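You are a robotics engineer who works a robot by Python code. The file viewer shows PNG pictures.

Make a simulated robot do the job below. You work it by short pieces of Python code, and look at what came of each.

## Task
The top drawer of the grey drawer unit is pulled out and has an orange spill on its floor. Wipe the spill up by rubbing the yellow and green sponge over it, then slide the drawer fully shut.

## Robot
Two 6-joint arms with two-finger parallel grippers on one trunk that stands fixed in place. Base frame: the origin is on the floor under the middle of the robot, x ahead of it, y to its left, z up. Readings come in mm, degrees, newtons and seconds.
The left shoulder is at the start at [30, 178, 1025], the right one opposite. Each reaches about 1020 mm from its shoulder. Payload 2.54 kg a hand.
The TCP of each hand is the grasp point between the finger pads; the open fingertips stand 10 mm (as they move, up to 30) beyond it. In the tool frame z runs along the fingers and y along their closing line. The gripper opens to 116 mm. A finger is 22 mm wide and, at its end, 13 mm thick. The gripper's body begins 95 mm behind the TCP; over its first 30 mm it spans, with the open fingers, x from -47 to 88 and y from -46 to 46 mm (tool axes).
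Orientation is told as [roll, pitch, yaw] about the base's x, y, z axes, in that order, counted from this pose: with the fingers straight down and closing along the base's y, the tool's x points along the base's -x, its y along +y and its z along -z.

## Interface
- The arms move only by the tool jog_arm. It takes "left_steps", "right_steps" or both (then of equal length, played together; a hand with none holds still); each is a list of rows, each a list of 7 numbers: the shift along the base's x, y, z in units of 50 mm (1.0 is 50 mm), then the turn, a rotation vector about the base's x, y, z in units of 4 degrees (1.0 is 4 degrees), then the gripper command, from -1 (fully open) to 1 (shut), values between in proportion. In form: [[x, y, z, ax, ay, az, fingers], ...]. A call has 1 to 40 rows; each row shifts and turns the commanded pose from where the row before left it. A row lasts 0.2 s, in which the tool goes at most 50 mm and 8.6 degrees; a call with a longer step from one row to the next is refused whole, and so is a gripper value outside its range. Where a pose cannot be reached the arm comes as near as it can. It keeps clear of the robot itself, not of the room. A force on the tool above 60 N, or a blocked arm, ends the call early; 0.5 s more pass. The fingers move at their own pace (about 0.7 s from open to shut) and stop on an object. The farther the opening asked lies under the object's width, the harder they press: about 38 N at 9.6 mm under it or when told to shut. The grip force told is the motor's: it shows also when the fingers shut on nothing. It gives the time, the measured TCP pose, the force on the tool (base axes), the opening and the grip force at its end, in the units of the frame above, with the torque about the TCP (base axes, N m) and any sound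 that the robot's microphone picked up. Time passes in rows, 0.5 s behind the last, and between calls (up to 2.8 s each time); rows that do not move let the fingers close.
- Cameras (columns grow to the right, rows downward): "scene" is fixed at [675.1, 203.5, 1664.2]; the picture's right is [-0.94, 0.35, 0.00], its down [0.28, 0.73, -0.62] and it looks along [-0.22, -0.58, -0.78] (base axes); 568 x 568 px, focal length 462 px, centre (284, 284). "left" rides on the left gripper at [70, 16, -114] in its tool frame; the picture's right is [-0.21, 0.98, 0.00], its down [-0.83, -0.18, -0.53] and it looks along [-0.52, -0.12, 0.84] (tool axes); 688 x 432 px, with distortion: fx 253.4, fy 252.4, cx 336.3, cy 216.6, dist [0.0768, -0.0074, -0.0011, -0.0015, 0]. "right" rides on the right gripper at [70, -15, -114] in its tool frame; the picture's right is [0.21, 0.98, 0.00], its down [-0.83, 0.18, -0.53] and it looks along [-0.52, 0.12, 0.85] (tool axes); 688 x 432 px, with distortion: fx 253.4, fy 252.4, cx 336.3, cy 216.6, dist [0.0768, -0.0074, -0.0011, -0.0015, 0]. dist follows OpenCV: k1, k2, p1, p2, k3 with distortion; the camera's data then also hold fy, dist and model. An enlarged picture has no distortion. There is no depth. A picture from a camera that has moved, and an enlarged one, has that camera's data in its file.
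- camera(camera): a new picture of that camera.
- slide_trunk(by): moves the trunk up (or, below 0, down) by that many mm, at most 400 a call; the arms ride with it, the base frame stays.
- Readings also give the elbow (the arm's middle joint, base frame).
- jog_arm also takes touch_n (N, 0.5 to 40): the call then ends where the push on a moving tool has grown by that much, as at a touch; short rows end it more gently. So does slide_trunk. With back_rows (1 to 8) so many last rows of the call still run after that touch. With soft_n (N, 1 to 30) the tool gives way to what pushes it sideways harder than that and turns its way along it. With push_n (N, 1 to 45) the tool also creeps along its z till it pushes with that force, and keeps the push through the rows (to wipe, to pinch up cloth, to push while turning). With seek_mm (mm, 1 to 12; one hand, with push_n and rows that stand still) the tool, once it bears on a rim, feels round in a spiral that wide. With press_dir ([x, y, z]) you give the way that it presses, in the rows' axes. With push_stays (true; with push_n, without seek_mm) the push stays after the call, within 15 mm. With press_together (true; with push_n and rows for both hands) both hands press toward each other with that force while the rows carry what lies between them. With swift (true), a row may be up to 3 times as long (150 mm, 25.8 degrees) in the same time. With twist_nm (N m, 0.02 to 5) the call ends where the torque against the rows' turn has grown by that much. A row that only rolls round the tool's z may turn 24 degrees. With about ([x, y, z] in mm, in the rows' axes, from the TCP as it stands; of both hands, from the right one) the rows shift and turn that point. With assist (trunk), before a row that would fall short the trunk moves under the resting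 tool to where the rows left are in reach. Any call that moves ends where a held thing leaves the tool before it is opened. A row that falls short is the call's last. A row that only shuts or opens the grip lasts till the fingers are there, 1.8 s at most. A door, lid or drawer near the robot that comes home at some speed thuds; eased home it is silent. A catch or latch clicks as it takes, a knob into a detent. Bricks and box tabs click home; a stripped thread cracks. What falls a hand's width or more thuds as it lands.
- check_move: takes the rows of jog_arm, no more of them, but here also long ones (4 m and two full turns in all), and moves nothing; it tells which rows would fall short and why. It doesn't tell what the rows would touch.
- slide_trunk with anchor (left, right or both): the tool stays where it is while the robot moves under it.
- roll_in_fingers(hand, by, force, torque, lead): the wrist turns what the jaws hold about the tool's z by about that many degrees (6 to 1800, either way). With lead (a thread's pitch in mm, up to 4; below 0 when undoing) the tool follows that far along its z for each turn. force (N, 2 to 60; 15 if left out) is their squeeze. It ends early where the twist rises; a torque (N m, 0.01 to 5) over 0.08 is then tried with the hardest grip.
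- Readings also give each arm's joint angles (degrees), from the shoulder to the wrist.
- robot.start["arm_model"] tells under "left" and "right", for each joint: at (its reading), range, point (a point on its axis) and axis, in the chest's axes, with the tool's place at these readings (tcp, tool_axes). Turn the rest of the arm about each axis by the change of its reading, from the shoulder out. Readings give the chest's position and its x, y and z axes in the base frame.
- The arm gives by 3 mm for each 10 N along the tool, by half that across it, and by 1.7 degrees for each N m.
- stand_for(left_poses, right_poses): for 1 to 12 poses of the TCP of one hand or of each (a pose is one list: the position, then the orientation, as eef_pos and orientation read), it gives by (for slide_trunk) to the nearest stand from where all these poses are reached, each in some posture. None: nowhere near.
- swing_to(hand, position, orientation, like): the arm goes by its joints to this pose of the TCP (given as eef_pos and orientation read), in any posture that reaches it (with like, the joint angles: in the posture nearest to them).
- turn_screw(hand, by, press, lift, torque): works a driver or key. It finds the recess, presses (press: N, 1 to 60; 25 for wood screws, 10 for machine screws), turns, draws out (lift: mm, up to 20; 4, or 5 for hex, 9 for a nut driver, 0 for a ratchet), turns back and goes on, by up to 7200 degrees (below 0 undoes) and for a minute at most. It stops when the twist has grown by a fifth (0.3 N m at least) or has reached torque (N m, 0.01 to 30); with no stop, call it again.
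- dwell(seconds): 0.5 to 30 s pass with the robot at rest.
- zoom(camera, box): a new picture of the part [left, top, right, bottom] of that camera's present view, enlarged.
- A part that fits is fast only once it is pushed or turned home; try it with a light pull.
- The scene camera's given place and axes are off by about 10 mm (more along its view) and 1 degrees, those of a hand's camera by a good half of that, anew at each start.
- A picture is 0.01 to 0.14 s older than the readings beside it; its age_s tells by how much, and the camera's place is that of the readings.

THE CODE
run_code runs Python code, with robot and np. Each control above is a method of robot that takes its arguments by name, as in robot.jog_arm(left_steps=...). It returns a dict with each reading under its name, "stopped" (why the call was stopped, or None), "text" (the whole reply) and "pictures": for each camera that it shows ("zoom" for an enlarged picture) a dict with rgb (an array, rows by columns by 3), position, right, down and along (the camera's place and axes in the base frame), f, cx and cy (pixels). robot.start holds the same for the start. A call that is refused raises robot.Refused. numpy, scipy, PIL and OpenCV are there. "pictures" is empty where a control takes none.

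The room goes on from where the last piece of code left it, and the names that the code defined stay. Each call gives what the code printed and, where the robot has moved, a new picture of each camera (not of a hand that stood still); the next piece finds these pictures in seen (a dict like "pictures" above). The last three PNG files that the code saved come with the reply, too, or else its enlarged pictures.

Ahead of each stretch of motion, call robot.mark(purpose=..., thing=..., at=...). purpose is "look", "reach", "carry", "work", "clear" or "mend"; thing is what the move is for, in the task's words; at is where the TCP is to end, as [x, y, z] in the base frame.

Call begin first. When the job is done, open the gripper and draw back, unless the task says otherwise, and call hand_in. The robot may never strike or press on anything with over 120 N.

Request:
begin()

```text
The code runs in /workdir/runs/start0.
clock: 0.0
left_eef_pos: [518.3, -55.6, 1158.9]
left_orientation: [0.1, 0.1, 0.0]
left_wrist_force: [0.1, -0.1, 0.0]
left_moment: [0.03, 0.0, 0.03]
left_width: 116.0
left_grip_force: 0.0
left_joint angles: [-25.5, 18.9, 0.0, 82.0, 0.0, 89.9, 25.5]
left_elbow: [133.0, 129.6, 1360.0]
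right_eef_pos: [305.4, -380.3, 1165.5]
right_orientation: [0.0, 0.0, 0.0]
right_wrist_force: [-0.4, -0.5, -0.6]
right_moment: [0.01, -0.05, 0.0]
right_width: 116.0
right_grip_force: 0.0
right_joint angles: [36.3, -13.7, 0.0, 82.3, 0.0, 90.0, -36.3]
right_elbow: [-36.6, -128.6, 1369.5]
trunk travel left (down, up): [-73.0, 467.0]
chest position: [1.7, -0.3, 1024.1]
chest axes: [[1.0, 0.0, -0.002], [0.0, 1.0, 0.0009], [0.002, -0.0009, 1.0]]
at 0 s; pictures: scene, right, left
```

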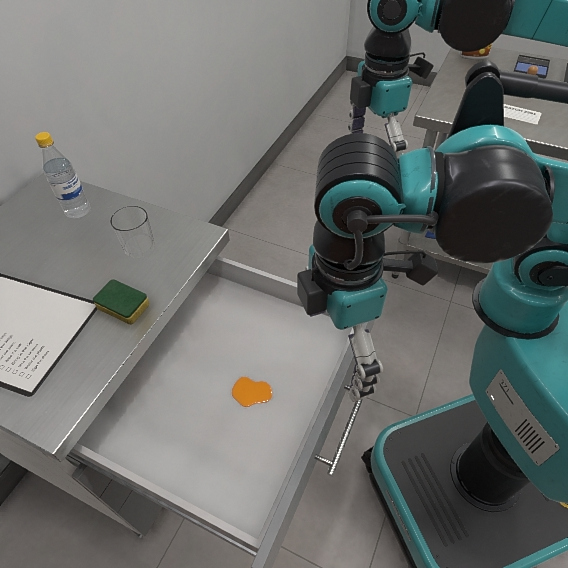

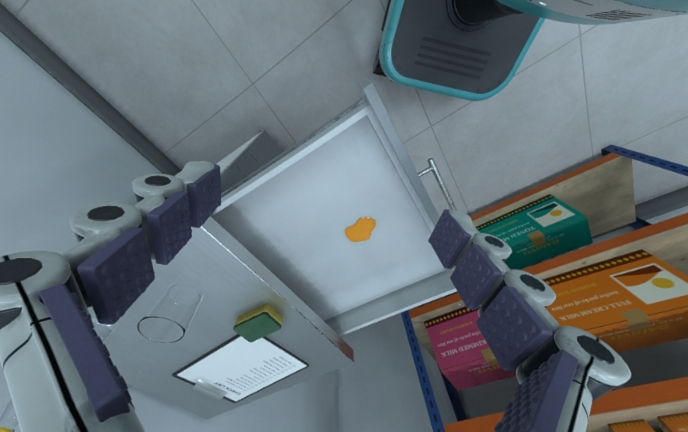

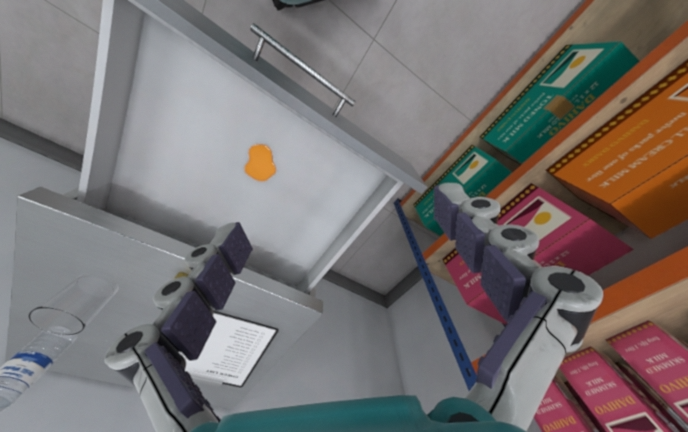

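```python
from PIL import Image
import cv2
S=robot.start
print(S.keys())
P0=S['pictures']
for k,p in P0.items():
    print(k,{a:(b if a!='rgb' else b.shape) for a,b in p.items()})
print(S['arm_model'])
def save(p,name,scale=1):
    im=Image.fromarray(np.asarray(p['rgb']).astype('uint8'))
    if scale!=1: im=im.resize((int(im.width*scale),int(im.height*scale)),Image.LANCZOS)
    im.save(name)
save(P0['scene'],'s.png',2);save(P0['left'],'l.png',2);save(P0['right'],'r.png',2)
```

```text
dict_keys(['stopped', 'text', 'clock', 'left_eef_pos', 'left_orientation', 'left_wrist_force', 'left_moment', 'left_width', 'left_grip_force', 'left_joint angles', 'left_elbow', 'right_eef_pos', 'right_orientation', 'right_wrist_force', 'right_moment', 'right_width', 'right_grip_force', 'right_joint angles', 'right_elbow', 'trunk travel left (down, up)', 'chest position', 'chest axes', 'pictures', 'arm_model'])
scene {'position': array([ 675.1,  203.5, 1664.2]), 'right': array([-0.936 ,  0.3519,  0.    ]), 'down': array([ 0.276 ,  0.7339, -0.6206]), 'along': array([-0.2184, -0.5809, -0.7841]), 'f': 461.7, 'cx': 284.0, 'cy': 284.0, 'age_s': 0.077, 'rgb': (568, 568, 3)}
right {'position': array([ 237. , -395.2, 1281.6]), 'right': array([-0.2145,  0.9767,  0.0013]), 'down': array([0.8264, 0.1808, 0.5333]), 'along': array([ 0.5206,  0.1155, -0.8459]), 'f': 253.4, 'cx': 336.3, 'cy': 216.6, 'fy': 252.4, 'dist': array([ 0.0768, -0.0074, -0.0011, -0.0015,  0.    ]), 'model': 'radial', 'age_s': 0.051, 'rgb': (432, 688, 3)}
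left {'position': array([ 447.5,  -40.2, 1272. ]), 'right': array([0.2139, 0.9769, 0.0026]), 'down': array([ 0.8266, -0.1824,  0.5324]), 'along': array([ 0.5206, -0.1117, -0.8465]), 'f': 253.4, 'cx': 336.3, 'cy': 216.6, 'fy': 252.4, 'dist': array([ 0.0768, -0.0074, -0.0011, -0.0015,  0.    ]), 'model': 'radial', 'age_s': 0.04, 'rgb': (432, 688, 3)}
{'left': {'at': [-25.53, 18.88, 0.0, 81.98, -0.03, 89.94, 25.53], 'range': [[-129.0, 129.0], [-52.0, 84.0], [0.0, 0.0], [28.0, 167.0], [-164.0, 164.0], [-115.0, 115.0], [-172.0, 172.0]], 'point': [[28.3, 178.9, -162.5], [28.0, 179.1, 1.2], [58.7, 164.4, 101.7], [130.5, 130.1, 336.0], [422.1, -9.2, 382.3], [512.3, -52.3, 382.5], [512.5, -52.3, 317.5]], 'axis': [[-0.002, 0.0009, 1.0], [0.0, 0.0, 0.0], [0.0, 0.0, 0.0], [0.0, 0.0, 0.0], [-0.9023, 0.431, -0.0022], [0.431, 0.9023, 0.0005], [-0.003, 0.0009, 1.0]], 'slides': [False, False, False, False, False, False, False], 'tcp': [513.0, -52.5, 137.5], 'tool_axes': [[-1.0, 0.0, -0.003], [0.0, 1.0, -0.0009], [0.003, -0.0009, -1.0]]}, 'right': {'at': [36.28, -13.66, 0.0, 82.32, 0.03, 89.95, -36.28], 'range': [[-129.0, 129.0], [-52.0, 84.0], [0.0, 0.0], [28.0, 167.0], [-164.0, 164.0], [-115.0, 115.0], [-172.0, 172.0]], 'point': [[28.3, -177.3, -162.2], [28.0, -177.2, 1.5], [7.6, -162.2, 104.6], [-40.0, -127.4, 345.0], [220.6, -318.8, 389.3], [301.3, -378.0, 389.5], [301.5, -378.1, 324.5]], 'axis': [[0.002, -0.0009, -1.0], [0.0, 0.0, 0.0], [0.0, 0.0, 0.0], [0.0, 0.0, 0.0], [0.8061, -0.5918, 0.0021], [0.5918, 0.8061, 0.0009], [0.003, -0.001, -1.0]], 'slides': [False, False, False, False, False, False, False], 'tcp': [302.0, -378.3, 144.5], 'tool_axes': [[-1.0, 0.0001, -0.003], [0.0, 1.0, -0.001], [0.003, -0.001, -1.0]]}}
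at 0 s; pictures: s.png, l.png, r.png
```

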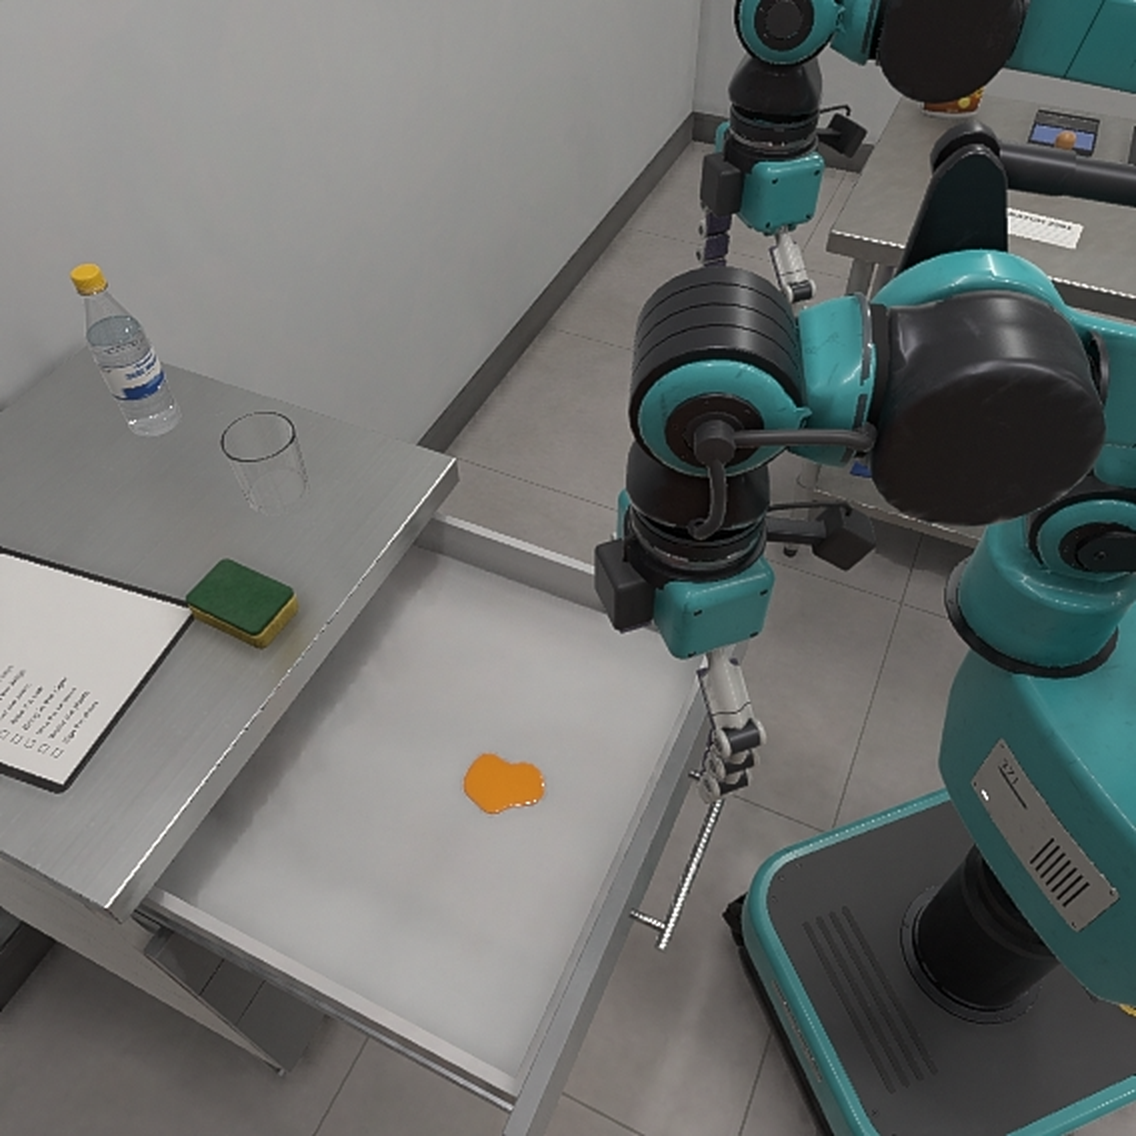

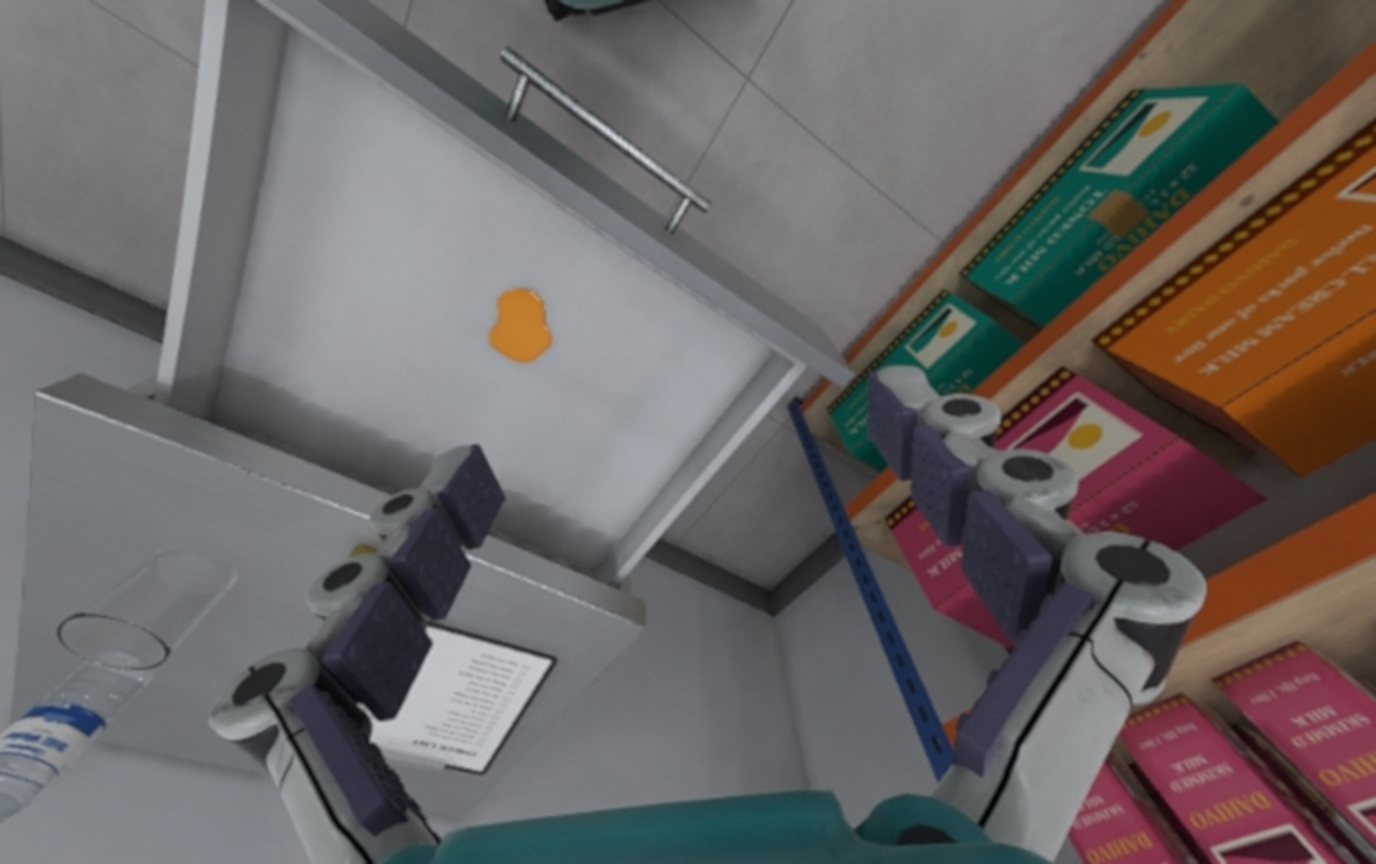

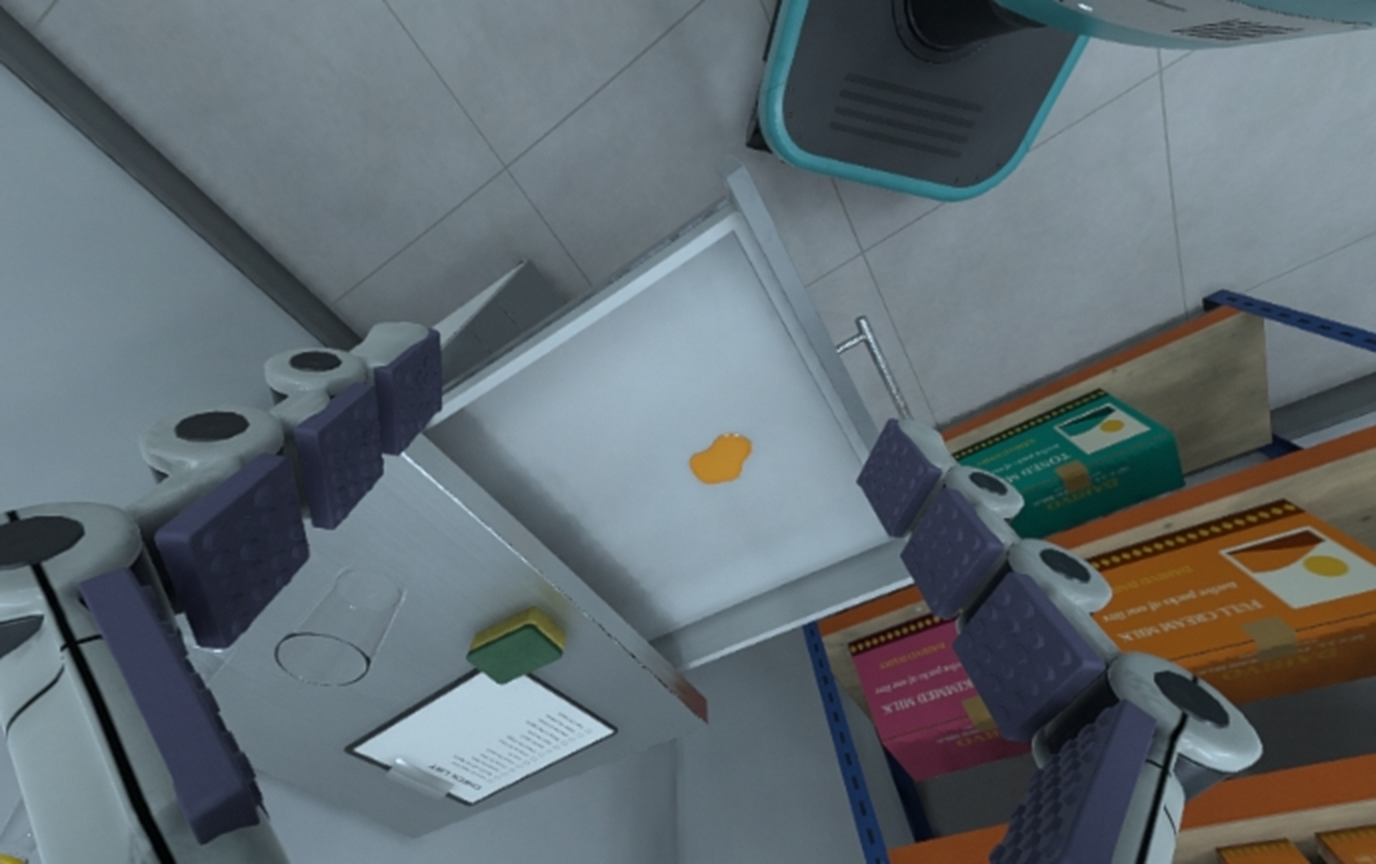

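```python
def ray(p,u,v):
    if 'dist' in p and p['dist'] is not None:
        K=np.array([[p['f'],0,p['cx']],[0,p.get('fy',p['f']),p['cy']],[0,0,1]])
        x,y=cv2.undistortPointsIter(np.array([[[u,v]]],float),K,np.array(p['dist'],float),None,None,(3,100,1e-9))[0,0]
    else:
        x,y=(u-p['cx'])/p['f'],(v-p['cy'])/p.get('fy',p['f'])
    d=x*np.array(p['right'])+y*np.array(p['down'])+np.array(p['along'])
    return np.array(p['position'],float),d/np.linalg.norm(d)
def tri(*obs):
    A=np.zeros((3,3));b=np.zeros(3);R=[ray(*o) for o in obs]
    for o,d in R:
        M=np.eye(3)-np.outer(d,d);A+=M;b+=M@o
    X=np.linalg.solve(A,b)
    return X.round(1),[round(float(np.linalg.norm(np.cross(X-o,d))),1) for o,d in R]
def onz(p,u,v,z):
    o,d=ray(p,u,v);return (o+d*(z-o[2])/d[2]).round(1)
def proj(p,X):
    r=np.array(X,float)-p['position'];c=np.array([r@p['right'],r@p['down'],r@p['along']])
    if 'dist' in p and p['dist'] is not None:
        K=np.array([[p['f'],0,p['cx']],[0,p.get('fy',p['f']),p['cy']],[0,0,1]])
        return cv2.projectPoints(c[None],np.zeros(3),np.zeros(3),K,np.array(p['dist'],float))[0][0,0]
    return np.array([p['cx']+p['f']*c[0]/c[2],p['cy']+p.get('fy',p['f'])*c[1]/c[2]])
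s,l,r=P0['scene'],P0['left'],P0['right']
def h(p,u,v): return (p,u/2-.25,v/2-.25)
print('spill',tri(h(s,502,783),h(l,520,326),h(r,720,460)))
print('spill lr',tri(h(l,520,326),h(r,720,460)))
print('handle end -y',tri(h(l,505,53),h(r,862,319)))
print('handle end +y',tri(h(l,707,207),h(s,662,947)))
print('top corner +y',tri(h(l,643,626),h(s,106,909),h(r,708,723)))
print('top corner -y',tri(h(l,37,392),h(s,456,459)))
print('clip corner',tri(h(l,556,659),h(s,62,792),h(r,617,732)))
zs=robot.zoom(camera='scene',box=[75,255,170,350])['pictures']['zoom'];save(zs,'zs.png')
zr=robot.zoom(camera='right',box=[205,285,320,360])['pictures']['zoom'];save(zr,'zr.png')
zp=robot.zoom(camera='scene',box=[205,345,300,440])['pictures']['zoom'];save(zp,'zp.png')
print({a:(b if a!='rgb' else b.shape) for a,b in zr.items()})
```

```text
spill (array([ 598.4, -243.5,  732.5]), [13.8, 7.7, 8.1])
spill lr (array([ 608.6, -248.5,  723.4]), [0.5, 0.5])
handle end -y (array([ 382.7, -159.5,  752.2]), [5.6, 5.6])
handle end +y (array([514.7, -14.1, 788.2]), [14.1, 14.1])
top corner +y (array([ 952.7, -183.2,  874. ]), [3.4, 6.7, 4.3])
top corner -y (array([ 532.8, -544.6,  909.9]), [5.3, 5.3])
clip corner (array([ 983.4, -305.2,  880.1]), [1.6, 7.6, 8.9])
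{'position': array([ 237. , -395.2, 1281.6]), 'right': array([-0.2145,  0.9767,  0.0013]), 'down': array([0.8264, 0.1808, 0.5333]), 'along': array([ 0.5206,  0.1155, -0.8459]), 'f': 1486.1, 'cx': 765.6, 'cy': -393.3, 'age_s': 0.051, 'rgb': (433, 688, 3)}
at 0 s; pictures: zs.png, zr.png, zp.png
```

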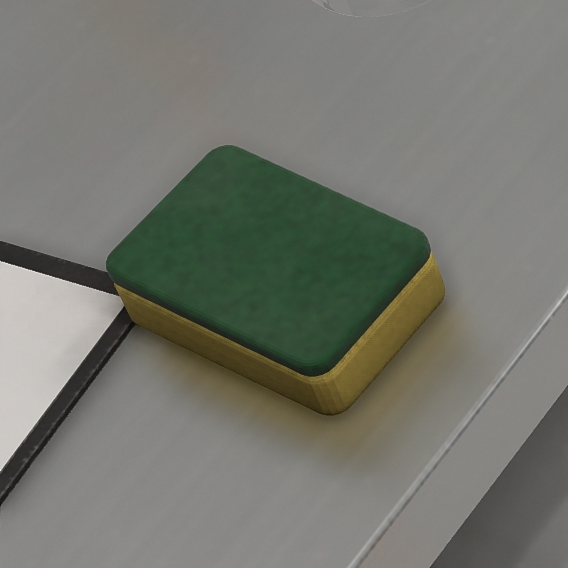

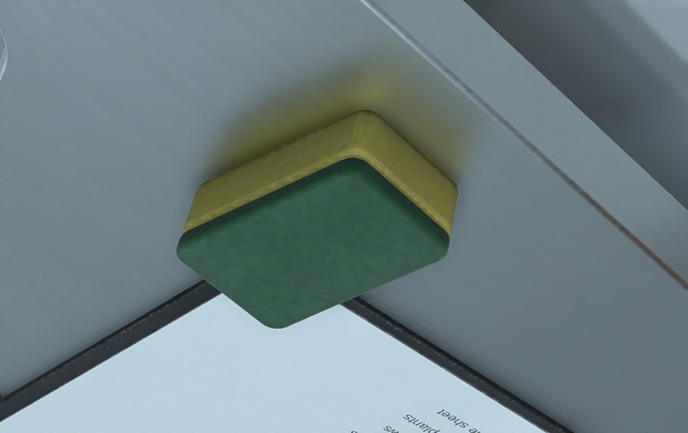

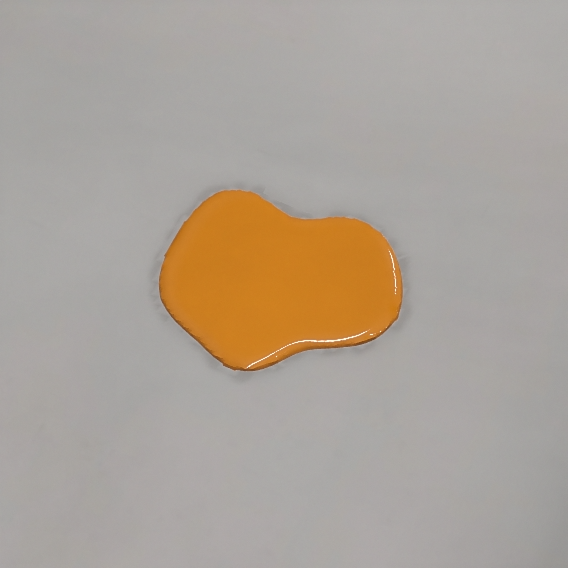

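```python
Z={}
def zoom(name,cam,box):
    p=robot.zoom(camera=cam,box=box)['pictures']['zoom'];p['cam']=cam;Z[name]=p;save(p,name+'.png',2);return p
zs['cam']='scene';zr['cam']='right';zp['cam']='scene'
s['cam']='scene';l['cam']='left';r['cam']='right'
zoom('s1','scene',[0,340,200,540]);zoom('s2','scene',[200,368,400,568]);zoom('s3','scene',[80,160,280,360])
```

```text
at 0 s; pictures: s1.png, s2.png, s3.png
```

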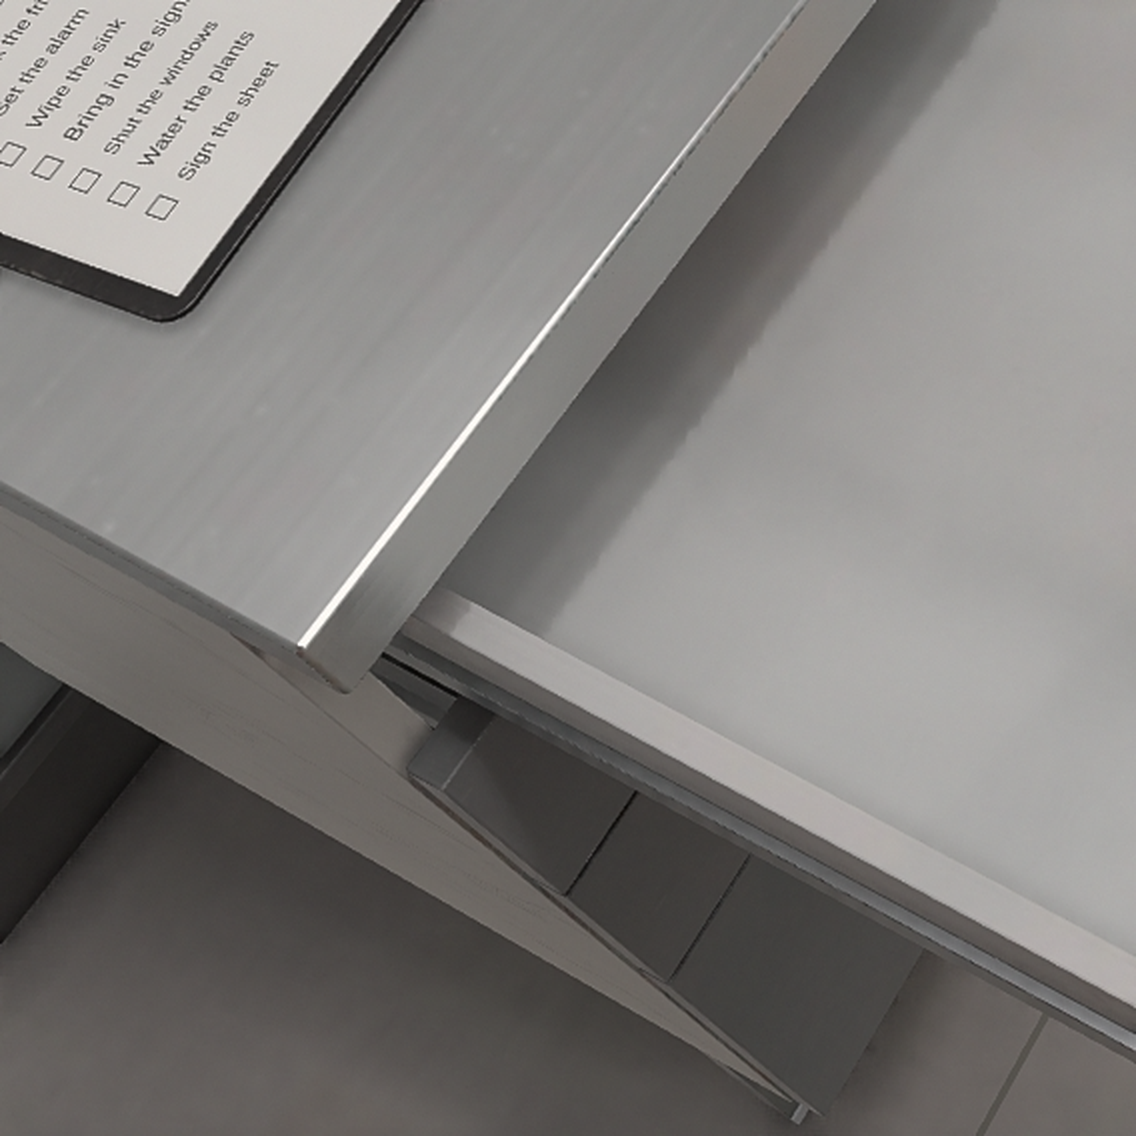

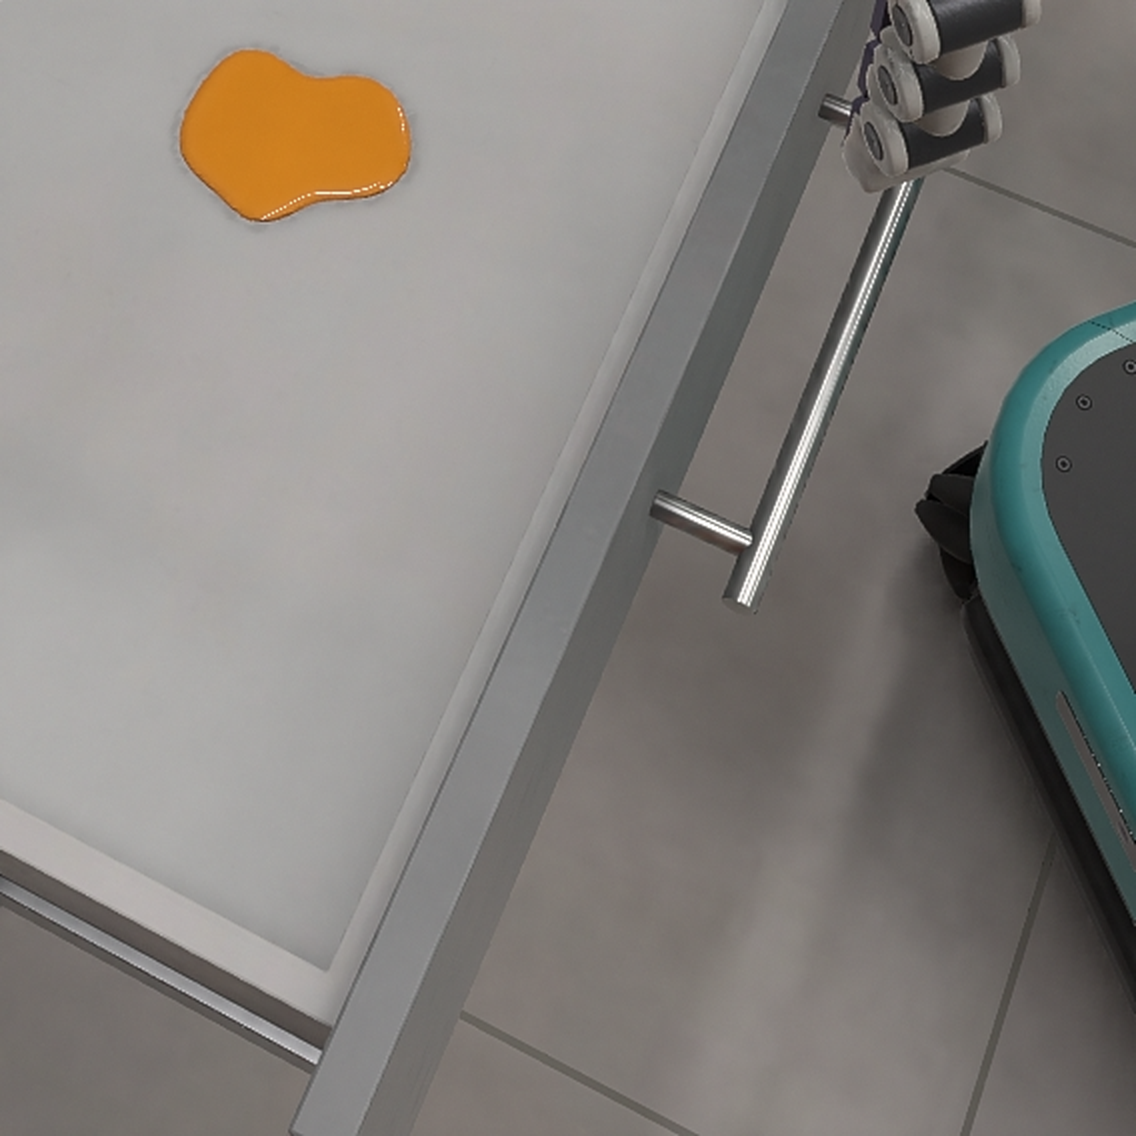

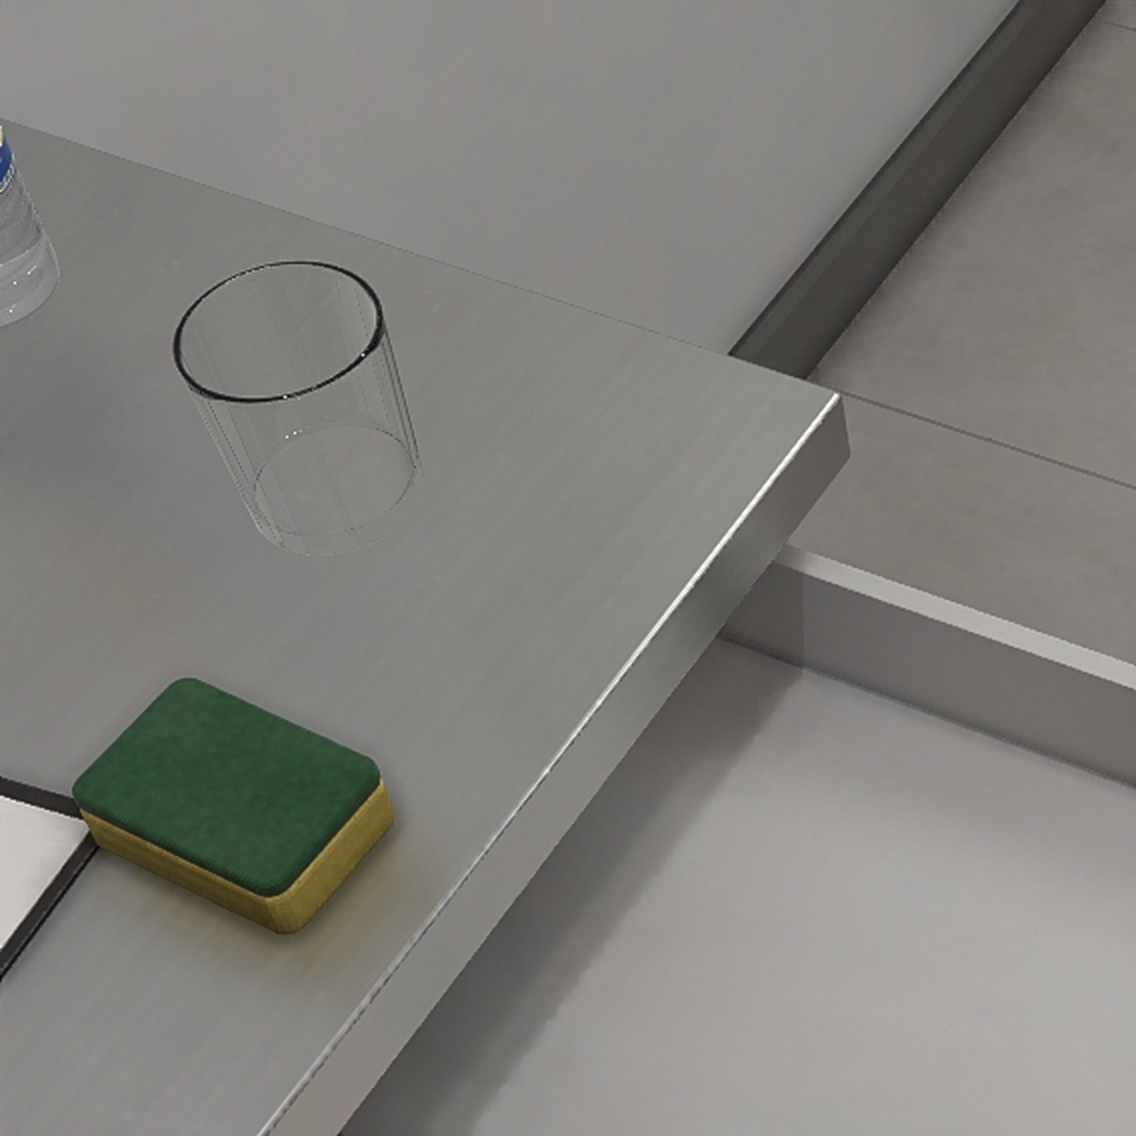

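```python
zoom('l1','left',[220,0,460,220]);zoom('l2','left',[0,150,240,350]);zoom('l3','left',[170,230,400,400])
```

```text
at 0 s; pictures: l1.png, l2.png, l3.png
```

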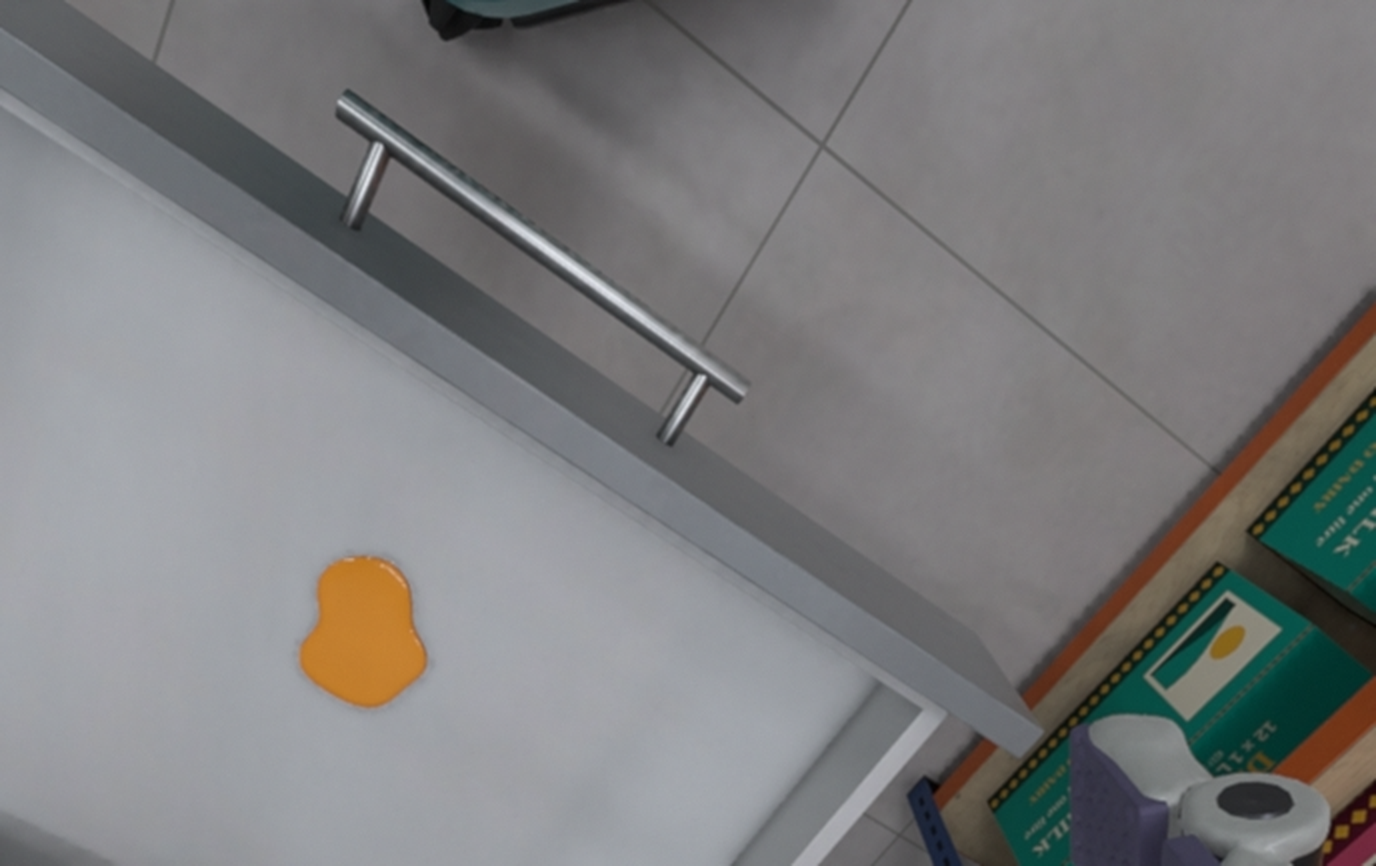

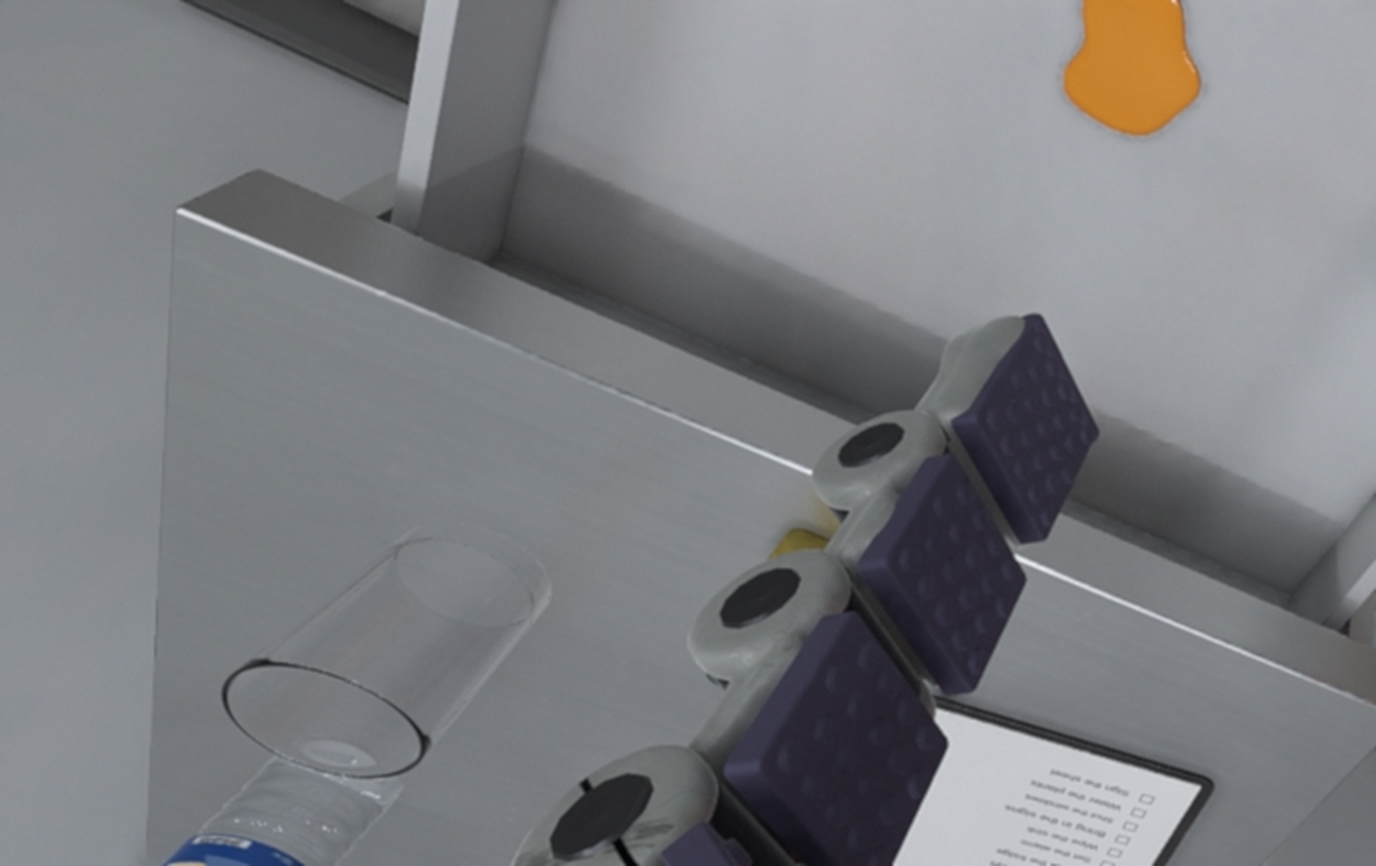

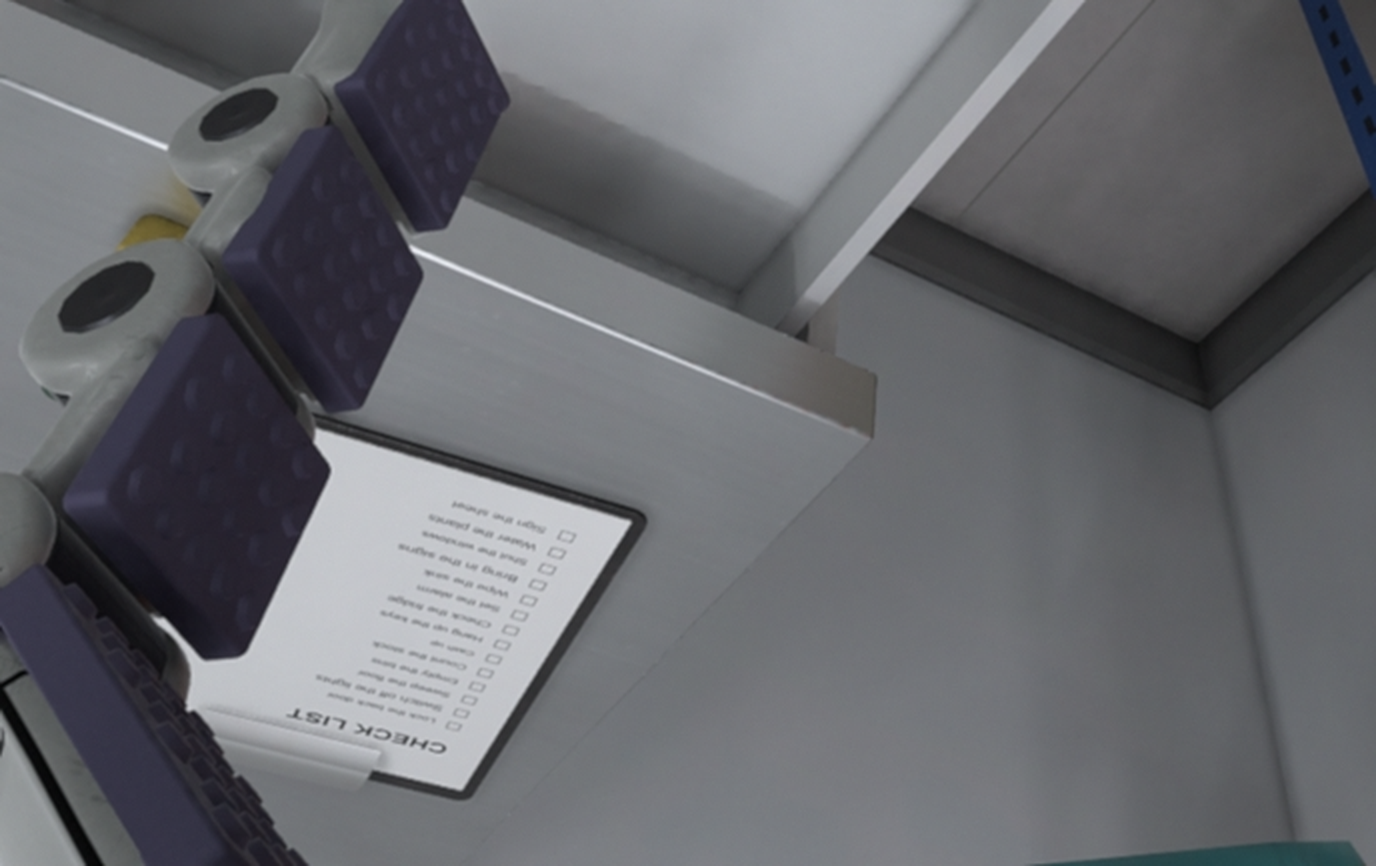

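```python
zoom('r1','right',[240,60,500,250]);zoom('r2','right',[130,270,380,430]);zoom('r3','right',[190,180,470,350])
```

```text
at 0 s; pictures: r1.png, r2.png, r3.png
```

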